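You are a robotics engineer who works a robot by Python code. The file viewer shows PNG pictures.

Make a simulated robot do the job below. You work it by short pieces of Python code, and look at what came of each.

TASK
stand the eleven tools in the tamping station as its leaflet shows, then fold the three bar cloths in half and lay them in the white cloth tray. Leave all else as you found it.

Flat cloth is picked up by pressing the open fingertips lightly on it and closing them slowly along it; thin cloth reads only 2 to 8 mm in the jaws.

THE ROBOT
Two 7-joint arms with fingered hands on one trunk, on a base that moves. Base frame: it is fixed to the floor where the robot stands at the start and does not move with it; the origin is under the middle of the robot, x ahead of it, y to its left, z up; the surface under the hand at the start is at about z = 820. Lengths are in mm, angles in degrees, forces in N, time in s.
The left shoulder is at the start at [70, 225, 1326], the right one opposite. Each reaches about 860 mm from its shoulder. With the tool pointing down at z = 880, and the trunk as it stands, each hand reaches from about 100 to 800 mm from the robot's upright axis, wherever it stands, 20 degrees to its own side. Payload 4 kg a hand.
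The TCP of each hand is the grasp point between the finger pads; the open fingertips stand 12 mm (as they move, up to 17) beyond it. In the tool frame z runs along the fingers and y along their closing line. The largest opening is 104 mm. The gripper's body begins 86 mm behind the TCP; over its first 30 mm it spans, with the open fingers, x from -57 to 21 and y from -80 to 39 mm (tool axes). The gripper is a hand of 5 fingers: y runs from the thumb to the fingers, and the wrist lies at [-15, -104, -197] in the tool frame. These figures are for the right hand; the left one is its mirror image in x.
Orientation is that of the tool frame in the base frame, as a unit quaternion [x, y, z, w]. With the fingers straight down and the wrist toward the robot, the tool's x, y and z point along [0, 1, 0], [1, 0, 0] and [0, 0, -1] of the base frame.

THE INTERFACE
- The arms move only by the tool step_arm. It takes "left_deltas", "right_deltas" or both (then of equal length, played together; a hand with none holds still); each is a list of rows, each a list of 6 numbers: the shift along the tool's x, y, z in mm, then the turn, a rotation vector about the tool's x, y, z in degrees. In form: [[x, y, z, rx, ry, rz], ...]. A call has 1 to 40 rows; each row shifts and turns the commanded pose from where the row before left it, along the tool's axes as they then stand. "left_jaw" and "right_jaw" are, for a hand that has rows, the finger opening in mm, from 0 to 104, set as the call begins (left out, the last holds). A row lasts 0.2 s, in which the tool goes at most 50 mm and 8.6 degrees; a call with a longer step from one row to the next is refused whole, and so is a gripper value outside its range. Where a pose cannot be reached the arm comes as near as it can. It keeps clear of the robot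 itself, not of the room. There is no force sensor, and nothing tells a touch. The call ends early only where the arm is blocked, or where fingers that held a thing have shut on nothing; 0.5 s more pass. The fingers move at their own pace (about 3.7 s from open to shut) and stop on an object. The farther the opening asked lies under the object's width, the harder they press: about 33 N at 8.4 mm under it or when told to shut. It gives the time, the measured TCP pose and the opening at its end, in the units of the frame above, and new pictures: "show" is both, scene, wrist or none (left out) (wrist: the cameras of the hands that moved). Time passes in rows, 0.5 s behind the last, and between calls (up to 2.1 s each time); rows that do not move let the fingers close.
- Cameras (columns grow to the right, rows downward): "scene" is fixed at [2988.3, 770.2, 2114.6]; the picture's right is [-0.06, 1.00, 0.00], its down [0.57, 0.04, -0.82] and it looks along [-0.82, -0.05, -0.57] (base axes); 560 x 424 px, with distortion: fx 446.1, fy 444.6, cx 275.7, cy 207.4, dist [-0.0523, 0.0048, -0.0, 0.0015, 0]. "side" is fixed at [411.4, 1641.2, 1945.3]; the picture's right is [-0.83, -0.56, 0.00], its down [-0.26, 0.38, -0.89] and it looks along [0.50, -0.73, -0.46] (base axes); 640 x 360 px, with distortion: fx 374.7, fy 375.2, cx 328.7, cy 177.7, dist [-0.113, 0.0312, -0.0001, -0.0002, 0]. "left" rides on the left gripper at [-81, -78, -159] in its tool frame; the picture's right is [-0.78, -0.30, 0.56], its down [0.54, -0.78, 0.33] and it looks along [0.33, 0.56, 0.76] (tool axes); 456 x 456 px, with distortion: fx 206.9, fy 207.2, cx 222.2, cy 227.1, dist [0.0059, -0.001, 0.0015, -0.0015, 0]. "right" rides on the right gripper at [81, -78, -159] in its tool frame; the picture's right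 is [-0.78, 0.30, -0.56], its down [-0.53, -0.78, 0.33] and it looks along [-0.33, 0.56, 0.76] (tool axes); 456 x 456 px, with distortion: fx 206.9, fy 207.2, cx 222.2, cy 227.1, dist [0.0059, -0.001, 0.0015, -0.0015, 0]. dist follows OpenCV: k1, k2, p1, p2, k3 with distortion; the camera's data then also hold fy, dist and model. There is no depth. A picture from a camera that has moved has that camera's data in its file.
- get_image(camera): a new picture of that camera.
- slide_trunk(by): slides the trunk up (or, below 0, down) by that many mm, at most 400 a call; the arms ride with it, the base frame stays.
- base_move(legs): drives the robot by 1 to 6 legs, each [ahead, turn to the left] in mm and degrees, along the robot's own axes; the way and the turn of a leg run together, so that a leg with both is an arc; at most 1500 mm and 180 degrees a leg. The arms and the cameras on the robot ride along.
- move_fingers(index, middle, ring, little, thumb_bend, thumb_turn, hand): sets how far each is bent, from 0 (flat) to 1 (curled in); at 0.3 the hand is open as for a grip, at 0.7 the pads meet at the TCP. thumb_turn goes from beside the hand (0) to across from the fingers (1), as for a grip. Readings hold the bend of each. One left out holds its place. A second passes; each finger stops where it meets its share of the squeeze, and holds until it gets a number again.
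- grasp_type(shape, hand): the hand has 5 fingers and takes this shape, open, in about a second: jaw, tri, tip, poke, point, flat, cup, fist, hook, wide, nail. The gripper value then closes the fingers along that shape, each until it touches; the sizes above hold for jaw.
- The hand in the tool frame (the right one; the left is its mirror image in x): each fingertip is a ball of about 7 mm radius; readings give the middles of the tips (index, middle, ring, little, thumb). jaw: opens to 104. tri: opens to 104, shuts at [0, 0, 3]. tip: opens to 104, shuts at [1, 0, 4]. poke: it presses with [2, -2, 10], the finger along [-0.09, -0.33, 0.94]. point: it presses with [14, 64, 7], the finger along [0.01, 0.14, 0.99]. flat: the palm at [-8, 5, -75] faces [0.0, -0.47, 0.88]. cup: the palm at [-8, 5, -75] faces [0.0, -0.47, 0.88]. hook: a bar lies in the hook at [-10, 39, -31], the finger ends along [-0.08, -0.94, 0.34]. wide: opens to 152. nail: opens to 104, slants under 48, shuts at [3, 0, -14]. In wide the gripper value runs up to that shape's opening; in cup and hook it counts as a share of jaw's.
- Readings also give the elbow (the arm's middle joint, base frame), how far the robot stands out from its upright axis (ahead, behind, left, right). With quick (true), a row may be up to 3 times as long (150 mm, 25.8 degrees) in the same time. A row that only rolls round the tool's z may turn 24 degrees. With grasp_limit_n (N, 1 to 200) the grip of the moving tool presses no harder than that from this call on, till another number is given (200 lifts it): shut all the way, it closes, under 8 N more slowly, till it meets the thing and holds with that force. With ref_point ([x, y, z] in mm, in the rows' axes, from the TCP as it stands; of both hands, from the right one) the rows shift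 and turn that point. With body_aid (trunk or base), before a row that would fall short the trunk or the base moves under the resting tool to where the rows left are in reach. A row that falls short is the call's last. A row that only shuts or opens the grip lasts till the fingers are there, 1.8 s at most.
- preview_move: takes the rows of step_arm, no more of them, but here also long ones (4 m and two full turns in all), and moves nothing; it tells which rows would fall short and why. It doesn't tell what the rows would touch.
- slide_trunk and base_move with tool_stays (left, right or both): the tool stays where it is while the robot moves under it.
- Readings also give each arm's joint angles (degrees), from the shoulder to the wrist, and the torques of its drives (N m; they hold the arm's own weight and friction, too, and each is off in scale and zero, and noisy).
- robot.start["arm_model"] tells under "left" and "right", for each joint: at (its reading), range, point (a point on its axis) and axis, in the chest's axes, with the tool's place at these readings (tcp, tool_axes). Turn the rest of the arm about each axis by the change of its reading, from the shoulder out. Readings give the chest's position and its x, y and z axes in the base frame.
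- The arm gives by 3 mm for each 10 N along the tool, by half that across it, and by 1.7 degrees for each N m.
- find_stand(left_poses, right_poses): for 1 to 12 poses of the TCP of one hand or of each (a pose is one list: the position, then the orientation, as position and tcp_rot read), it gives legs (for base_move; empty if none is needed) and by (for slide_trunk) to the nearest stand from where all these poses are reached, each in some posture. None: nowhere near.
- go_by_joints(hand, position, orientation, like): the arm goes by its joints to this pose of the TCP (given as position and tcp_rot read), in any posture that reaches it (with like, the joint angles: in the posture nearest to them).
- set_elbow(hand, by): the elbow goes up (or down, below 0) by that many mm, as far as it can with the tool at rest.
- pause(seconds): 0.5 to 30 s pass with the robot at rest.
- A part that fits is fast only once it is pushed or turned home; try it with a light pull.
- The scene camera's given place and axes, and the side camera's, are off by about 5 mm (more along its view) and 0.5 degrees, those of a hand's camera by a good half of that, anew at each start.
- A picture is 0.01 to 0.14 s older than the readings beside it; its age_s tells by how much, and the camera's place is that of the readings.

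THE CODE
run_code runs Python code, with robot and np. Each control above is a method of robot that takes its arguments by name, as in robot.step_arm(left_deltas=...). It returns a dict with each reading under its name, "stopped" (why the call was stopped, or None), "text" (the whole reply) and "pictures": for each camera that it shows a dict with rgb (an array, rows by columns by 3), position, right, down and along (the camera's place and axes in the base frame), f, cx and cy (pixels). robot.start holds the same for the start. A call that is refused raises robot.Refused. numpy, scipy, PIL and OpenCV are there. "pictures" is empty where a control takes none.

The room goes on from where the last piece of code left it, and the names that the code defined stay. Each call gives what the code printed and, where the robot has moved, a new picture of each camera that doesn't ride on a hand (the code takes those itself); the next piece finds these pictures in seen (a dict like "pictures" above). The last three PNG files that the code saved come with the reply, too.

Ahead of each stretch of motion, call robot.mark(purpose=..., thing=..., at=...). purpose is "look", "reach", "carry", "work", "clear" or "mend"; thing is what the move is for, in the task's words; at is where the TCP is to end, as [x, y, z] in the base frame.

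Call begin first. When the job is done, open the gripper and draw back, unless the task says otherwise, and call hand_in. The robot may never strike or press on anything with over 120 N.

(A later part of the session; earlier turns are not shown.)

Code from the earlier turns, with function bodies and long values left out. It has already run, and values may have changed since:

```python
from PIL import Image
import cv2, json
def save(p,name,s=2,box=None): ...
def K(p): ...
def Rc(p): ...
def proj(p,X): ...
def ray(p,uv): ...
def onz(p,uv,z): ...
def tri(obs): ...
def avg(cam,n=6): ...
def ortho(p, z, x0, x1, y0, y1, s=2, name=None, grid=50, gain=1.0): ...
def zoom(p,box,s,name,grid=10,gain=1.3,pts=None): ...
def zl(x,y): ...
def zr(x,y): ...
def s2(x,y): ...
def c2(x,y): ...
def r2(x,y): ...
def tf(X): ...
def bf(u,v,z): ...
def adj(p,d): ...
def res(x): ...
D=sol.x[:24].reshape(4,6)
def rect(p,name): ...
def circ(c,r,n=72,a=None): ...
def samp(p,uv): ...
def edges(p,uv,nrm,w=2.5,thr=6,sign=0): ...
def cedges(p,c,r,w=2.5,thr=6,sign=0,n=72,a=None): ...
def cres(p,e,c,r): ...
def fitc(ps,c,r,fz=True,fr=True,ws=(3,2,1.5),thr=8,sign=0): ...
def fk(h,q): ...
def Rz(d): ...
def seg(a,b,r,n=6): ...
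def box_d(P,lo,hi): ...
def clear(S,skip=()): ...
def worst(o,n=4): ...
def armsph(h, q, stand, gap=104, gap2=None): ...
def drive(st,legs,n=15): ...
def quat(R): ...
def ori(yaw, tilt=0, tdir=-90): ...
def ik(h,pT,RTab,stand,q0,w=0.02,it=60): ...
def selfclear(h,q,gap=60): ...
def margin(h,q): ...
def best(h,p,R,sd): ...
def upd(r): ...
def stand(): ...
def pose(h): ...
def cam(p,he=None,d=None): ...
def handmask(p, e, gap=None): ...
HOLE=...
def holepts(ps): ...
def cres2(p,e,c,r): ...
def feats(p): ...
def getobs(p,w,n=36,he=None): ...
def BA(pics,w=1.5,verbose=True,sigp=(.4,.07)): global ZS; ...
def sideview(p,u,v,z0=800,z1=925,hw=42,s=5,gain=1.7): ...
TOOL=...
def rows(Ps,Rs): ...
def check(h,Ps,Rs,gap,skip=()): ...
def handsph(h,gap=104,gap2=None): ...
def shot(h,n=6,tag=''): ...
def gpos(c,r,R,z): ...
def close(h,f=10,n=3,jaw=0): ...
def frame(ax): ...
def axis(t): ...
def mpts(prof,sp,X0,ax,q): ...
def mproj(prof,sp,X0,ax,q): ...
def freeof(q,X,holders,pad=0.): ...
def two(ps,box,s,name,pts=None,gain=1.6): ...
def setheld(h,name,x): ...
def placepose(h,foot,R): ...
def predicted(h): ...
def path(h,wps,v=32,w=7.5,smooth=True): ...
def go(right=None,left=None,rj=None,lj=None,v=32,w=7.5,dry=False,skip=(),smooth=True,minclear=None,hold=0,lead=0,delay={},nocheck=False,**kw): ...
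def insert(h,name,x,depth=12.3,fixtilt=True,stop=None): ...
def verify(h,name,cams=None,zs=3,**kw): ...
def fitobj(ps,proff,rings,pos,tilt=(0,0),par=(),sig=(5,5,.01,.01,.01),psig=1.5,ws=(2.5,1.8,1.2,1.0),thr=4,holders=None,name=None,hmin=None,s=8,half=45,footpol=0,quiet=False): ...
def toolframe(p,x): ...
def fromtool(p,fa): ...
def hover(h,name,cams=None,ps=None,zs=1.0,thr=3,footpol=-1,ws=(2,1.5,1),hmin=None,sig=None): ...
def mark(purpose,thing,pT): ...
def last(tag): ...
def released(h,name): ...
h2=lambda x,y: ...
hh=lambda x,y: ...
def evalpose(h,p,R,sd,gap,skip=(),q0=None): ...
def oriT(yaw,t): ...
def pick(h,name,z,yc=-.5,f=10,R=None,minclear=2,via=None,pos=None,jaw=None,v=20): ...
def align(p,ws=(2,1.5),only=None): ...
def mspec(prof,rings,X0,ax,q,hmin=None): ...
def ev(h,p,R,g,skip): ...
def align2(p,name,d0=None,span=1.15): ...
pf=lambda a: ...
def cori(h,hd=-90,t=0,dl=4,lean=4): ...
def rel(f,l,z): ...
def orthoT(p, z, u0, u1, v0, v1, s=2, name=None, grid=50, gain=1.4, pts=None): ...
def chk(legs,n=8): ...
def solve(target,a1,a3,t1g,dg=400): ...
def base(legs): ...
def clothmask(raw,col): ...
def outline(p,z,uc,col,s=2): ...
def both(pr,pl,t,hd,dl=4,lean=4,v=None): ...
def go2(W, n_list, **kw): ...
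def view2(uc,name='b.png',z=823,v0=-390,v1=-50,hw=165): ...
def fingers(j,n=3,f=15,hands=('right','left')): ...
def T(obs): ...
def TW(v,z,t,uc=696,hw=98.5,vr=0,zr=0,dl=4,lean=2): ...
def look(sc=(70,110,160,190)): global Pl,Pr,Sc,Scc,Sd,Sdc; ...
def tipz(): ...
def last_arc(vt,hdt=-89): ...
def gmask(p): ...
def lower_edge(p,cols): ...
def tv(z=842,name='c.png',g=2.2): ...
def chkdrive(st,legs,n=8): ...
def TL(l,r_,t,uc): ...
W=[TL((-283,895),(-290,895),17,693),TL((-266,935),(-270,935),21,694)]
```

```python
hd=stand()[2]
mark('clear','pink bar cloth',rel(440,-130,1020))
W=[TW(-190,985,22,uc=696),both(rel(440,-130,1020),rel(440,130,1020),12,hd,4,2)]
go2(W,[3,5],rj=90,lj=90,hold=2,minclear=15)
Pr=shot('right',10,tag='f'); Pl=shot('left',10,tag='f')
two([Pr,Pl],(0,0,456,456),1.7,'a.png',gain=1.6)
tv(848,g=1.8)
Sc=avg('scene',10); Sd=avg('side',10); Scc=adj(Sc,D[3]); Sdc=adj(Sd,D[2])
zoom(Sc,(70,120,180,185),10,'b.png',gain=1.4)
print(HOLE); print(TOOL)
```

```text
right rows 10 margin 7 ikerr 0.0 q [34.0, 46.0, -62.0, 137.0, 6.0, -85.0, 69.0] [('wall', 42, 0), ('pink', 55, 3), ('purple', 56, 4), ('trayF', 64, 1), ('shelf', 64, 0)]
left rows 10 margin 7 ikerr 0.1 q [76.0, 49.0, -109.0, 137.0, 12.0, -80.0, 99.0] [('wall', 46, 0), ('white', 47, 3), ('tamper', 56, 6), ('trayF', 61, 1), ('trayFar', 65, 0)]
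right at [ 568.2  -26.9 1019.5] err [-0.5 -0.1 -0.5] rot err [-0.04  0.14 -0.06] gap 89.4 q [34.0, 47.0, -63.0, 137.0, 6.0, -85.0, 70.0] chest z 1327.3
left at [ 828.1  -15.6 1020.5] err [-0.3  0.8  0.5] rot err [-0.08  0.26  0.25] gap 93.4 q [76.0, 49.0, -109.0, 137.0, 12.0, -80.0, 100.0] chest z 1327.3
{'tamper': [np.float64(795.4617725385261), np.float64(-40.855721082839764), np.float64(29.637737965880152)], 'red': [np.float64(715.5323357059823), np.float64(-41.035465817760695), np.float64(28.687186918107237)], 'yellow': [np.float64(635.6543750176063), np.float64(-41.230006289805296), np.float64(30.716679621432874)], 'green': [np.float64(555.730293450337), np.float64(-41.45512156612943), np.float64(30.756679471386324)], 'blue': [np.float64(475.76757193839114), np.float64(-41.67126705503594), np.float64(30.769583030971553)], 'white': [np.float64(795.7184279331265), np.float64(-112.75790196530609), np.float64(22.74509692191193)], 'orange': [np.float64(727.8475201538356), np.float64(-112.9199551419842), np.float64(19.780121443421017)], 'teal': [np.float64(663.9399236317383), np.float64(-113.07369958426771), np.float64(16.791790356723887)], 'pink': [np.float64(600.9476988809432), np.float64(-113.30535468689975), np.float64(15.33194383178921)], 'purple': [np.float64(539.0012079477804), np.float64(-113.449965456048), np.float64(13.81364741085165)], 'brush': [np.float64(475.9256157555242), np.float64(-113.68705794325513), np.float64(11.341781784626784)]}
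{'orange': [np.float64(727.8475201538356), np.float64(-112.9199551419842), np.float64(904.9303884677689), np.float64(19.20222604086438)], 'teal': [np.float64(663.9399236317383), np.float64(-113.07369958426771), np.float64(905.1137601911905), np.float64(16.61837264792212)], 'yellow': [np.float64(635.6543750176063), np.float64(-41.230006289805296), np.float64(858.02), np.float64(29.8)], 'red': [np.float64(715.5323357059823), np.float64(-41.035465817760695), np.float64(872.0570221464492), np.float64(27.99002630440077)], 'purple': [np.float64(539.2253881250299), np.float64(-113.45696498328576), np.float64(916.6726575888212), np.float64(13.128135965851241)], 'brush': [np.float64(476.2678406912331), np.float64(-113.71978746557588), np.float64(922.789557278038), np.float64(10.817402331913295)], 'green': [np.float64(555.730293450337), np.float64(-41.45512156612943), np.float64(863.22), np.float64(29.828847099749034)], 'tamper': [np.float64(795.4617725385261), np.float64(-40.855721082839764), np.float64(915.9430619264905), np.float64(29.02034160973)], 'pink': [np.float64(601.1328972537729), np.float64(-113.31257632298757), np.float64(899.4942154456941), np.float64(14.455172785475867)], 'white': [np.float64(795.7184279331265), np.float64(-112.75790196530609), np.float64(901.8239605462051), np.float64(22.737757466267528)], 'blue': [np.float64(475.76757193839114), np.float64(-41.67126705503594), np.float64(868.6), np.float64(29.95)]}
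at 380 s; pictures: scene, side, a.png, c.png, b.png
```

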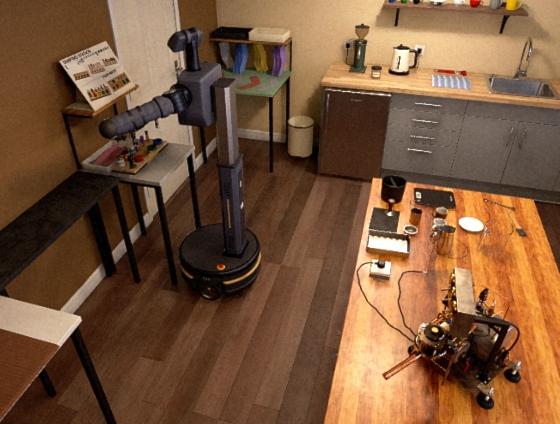

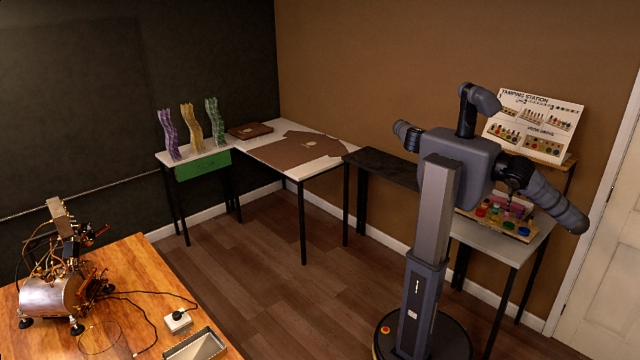

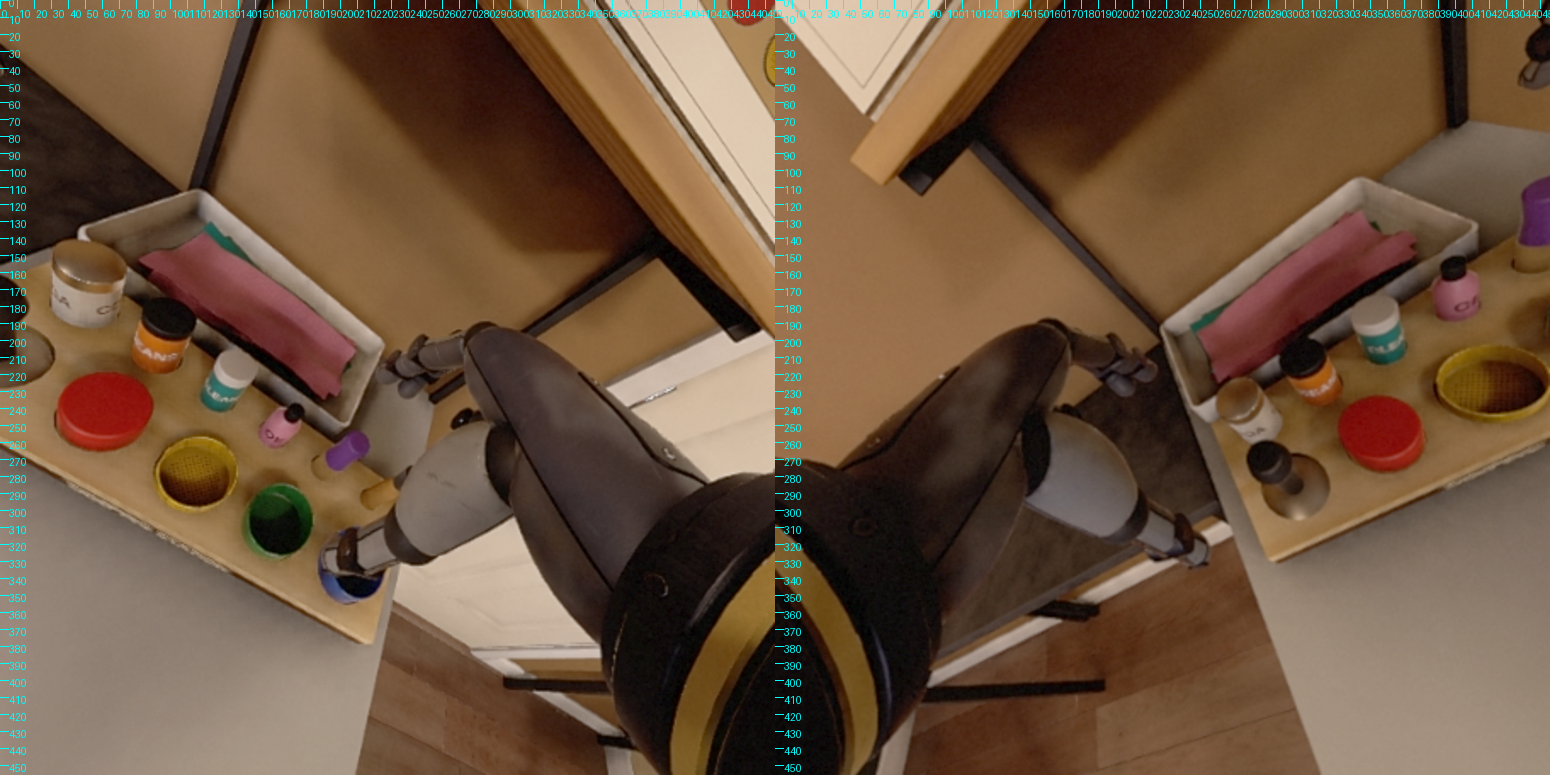

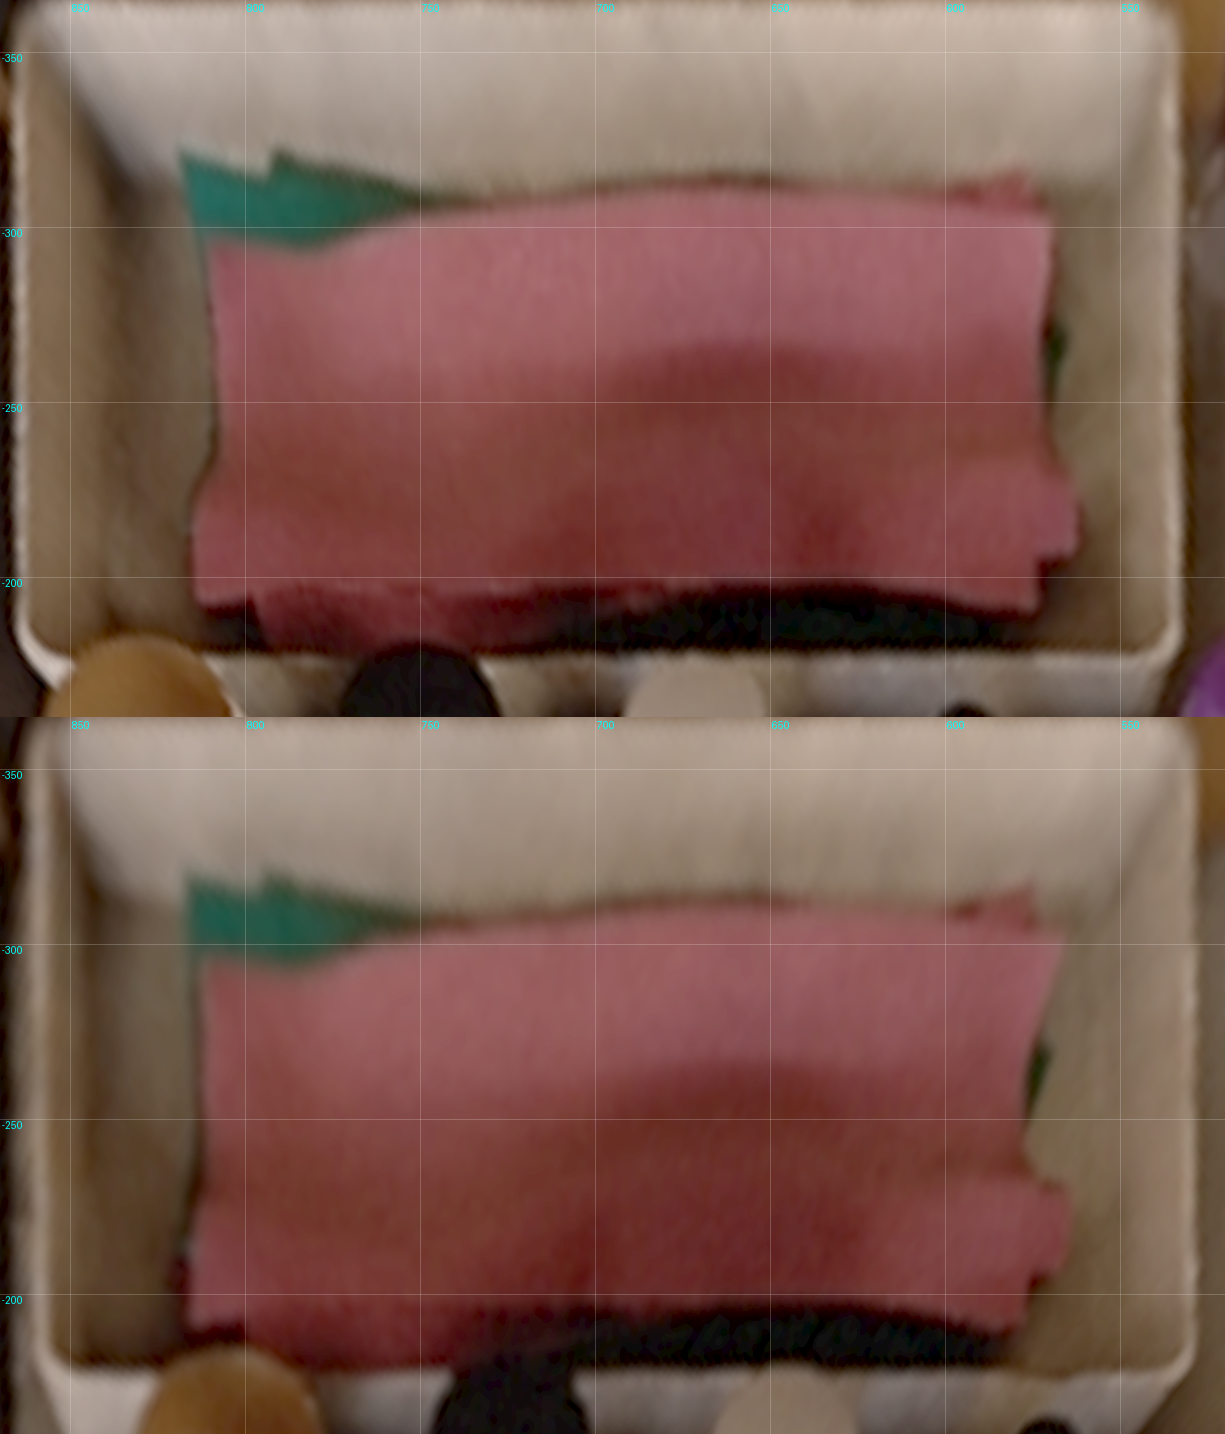

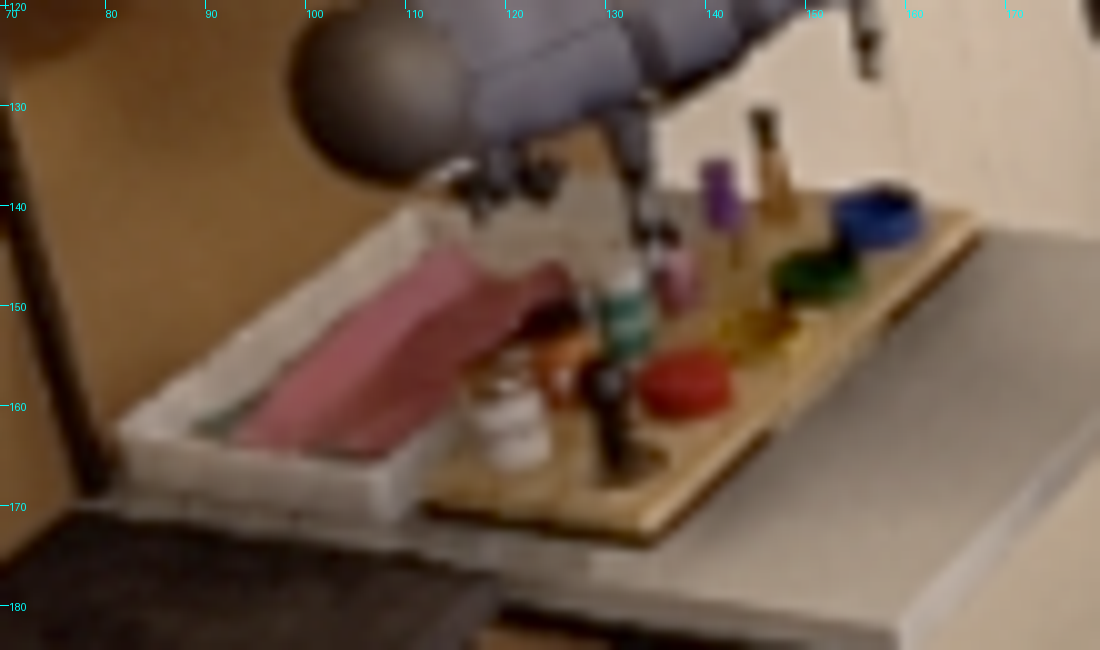

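```python
for k_,(u,v,z,r) in TOOL.items(): pass
pts=[]
for p in (Pr,Pl):
    q=cam(p); a=np.linspace(0,2*np.pi,16,endpoint=False); P=[]
    for k_,(u,v,z,r) in TOOL.items():
        P+= [bf(u+r*np.cos(t),v+r*np.sin(t),z) for t in a]
    pts.append(proj(q,np.array(P)))
two([Pr,Pl],[(0,120,260,380),(196,90,456,350)],3,'a.png',pts=pts,gain=1.6)
S0=robot.start['pictures']; print(list(S0))
ims=[]
for nm,now in(('scene',Sc),('side',Sd)):
    a0=cv2.GaussianBlur(S0[nm]['rgb'].astype(np.float32),(0,0),1); a1=cv2.GaussianBlur(now['rgb'].astype(np.float32),(0,0),1)
    a1*=np.median(a0,(0,1))/np.median(a1,(0,1)); d=np.clip(np.abs(a1-a0).max(2)*4,0,255).astype(np.uint8)
    ims.append(np.hstack([S0[nm]['rgb'],np.dstack([d]*3)]))
Image.fromarray(ims[0]).save('b.png'); Image.fromarray(ims[1]).save('c.png')
```

```text
['scene', 'right', 'left', 'side']
at 380 s; pictures: a.png, b.png, c.png
```

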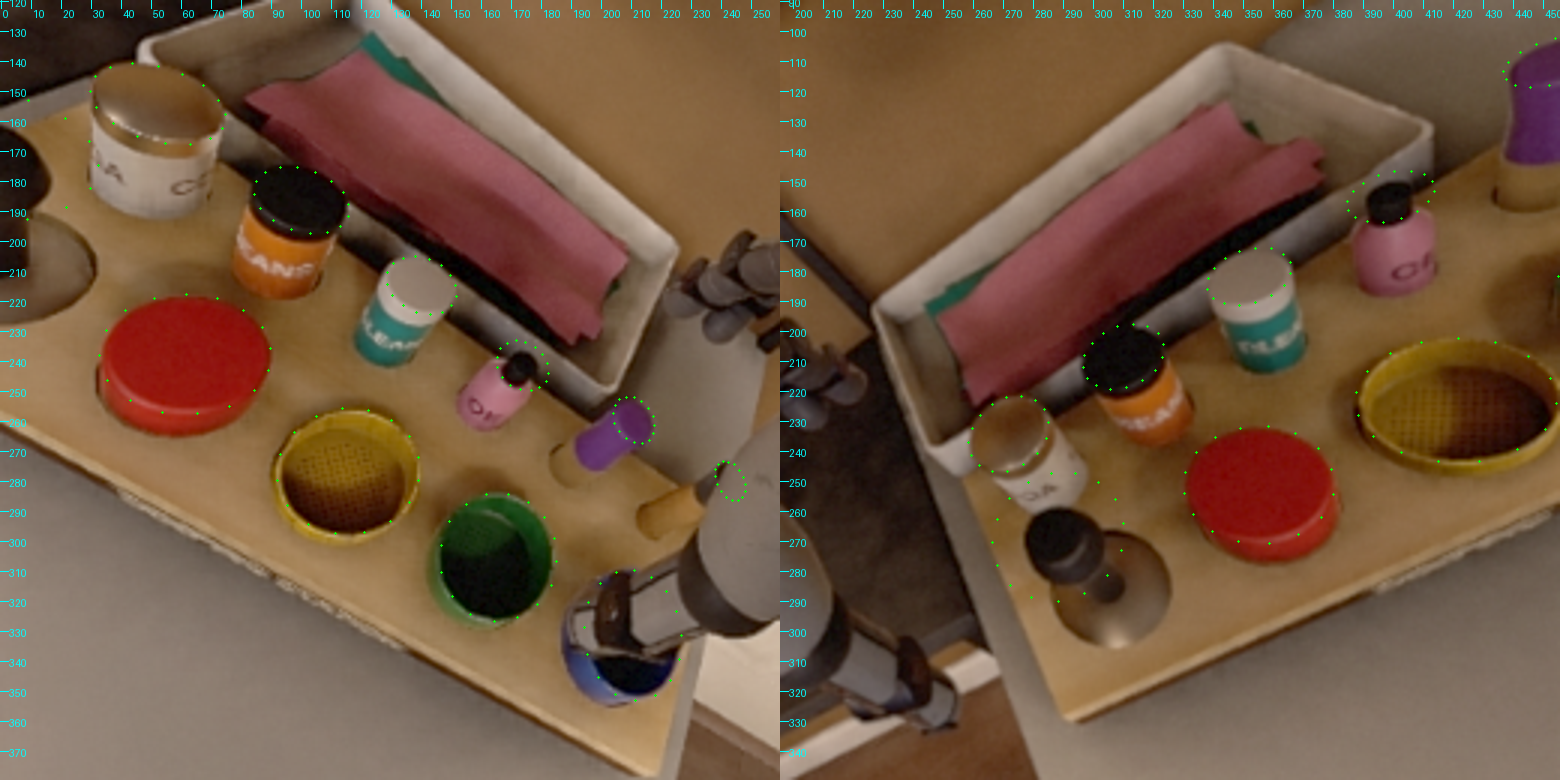

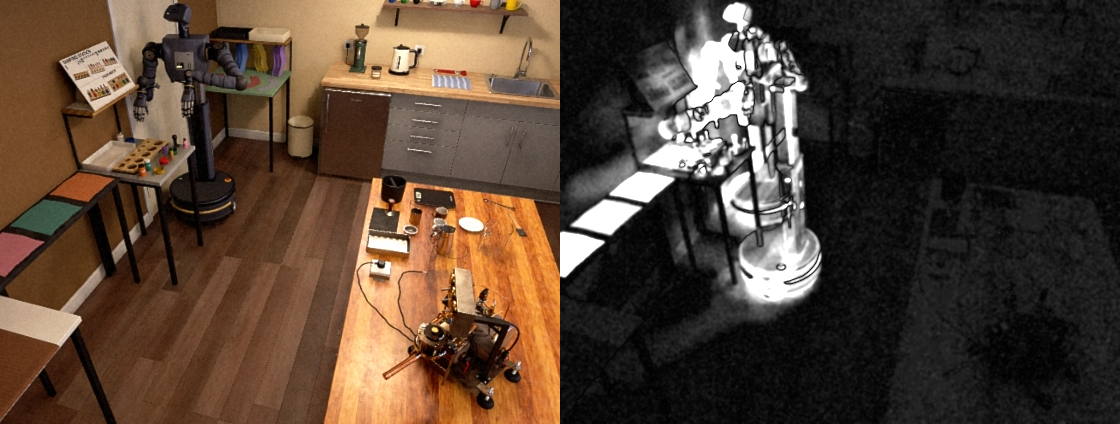

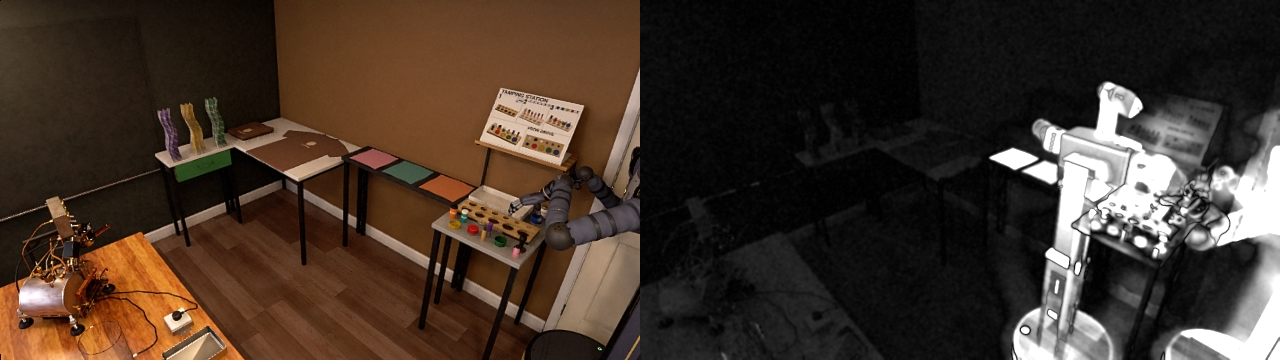

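Request:
hand_in()

```text
Handed in.
```

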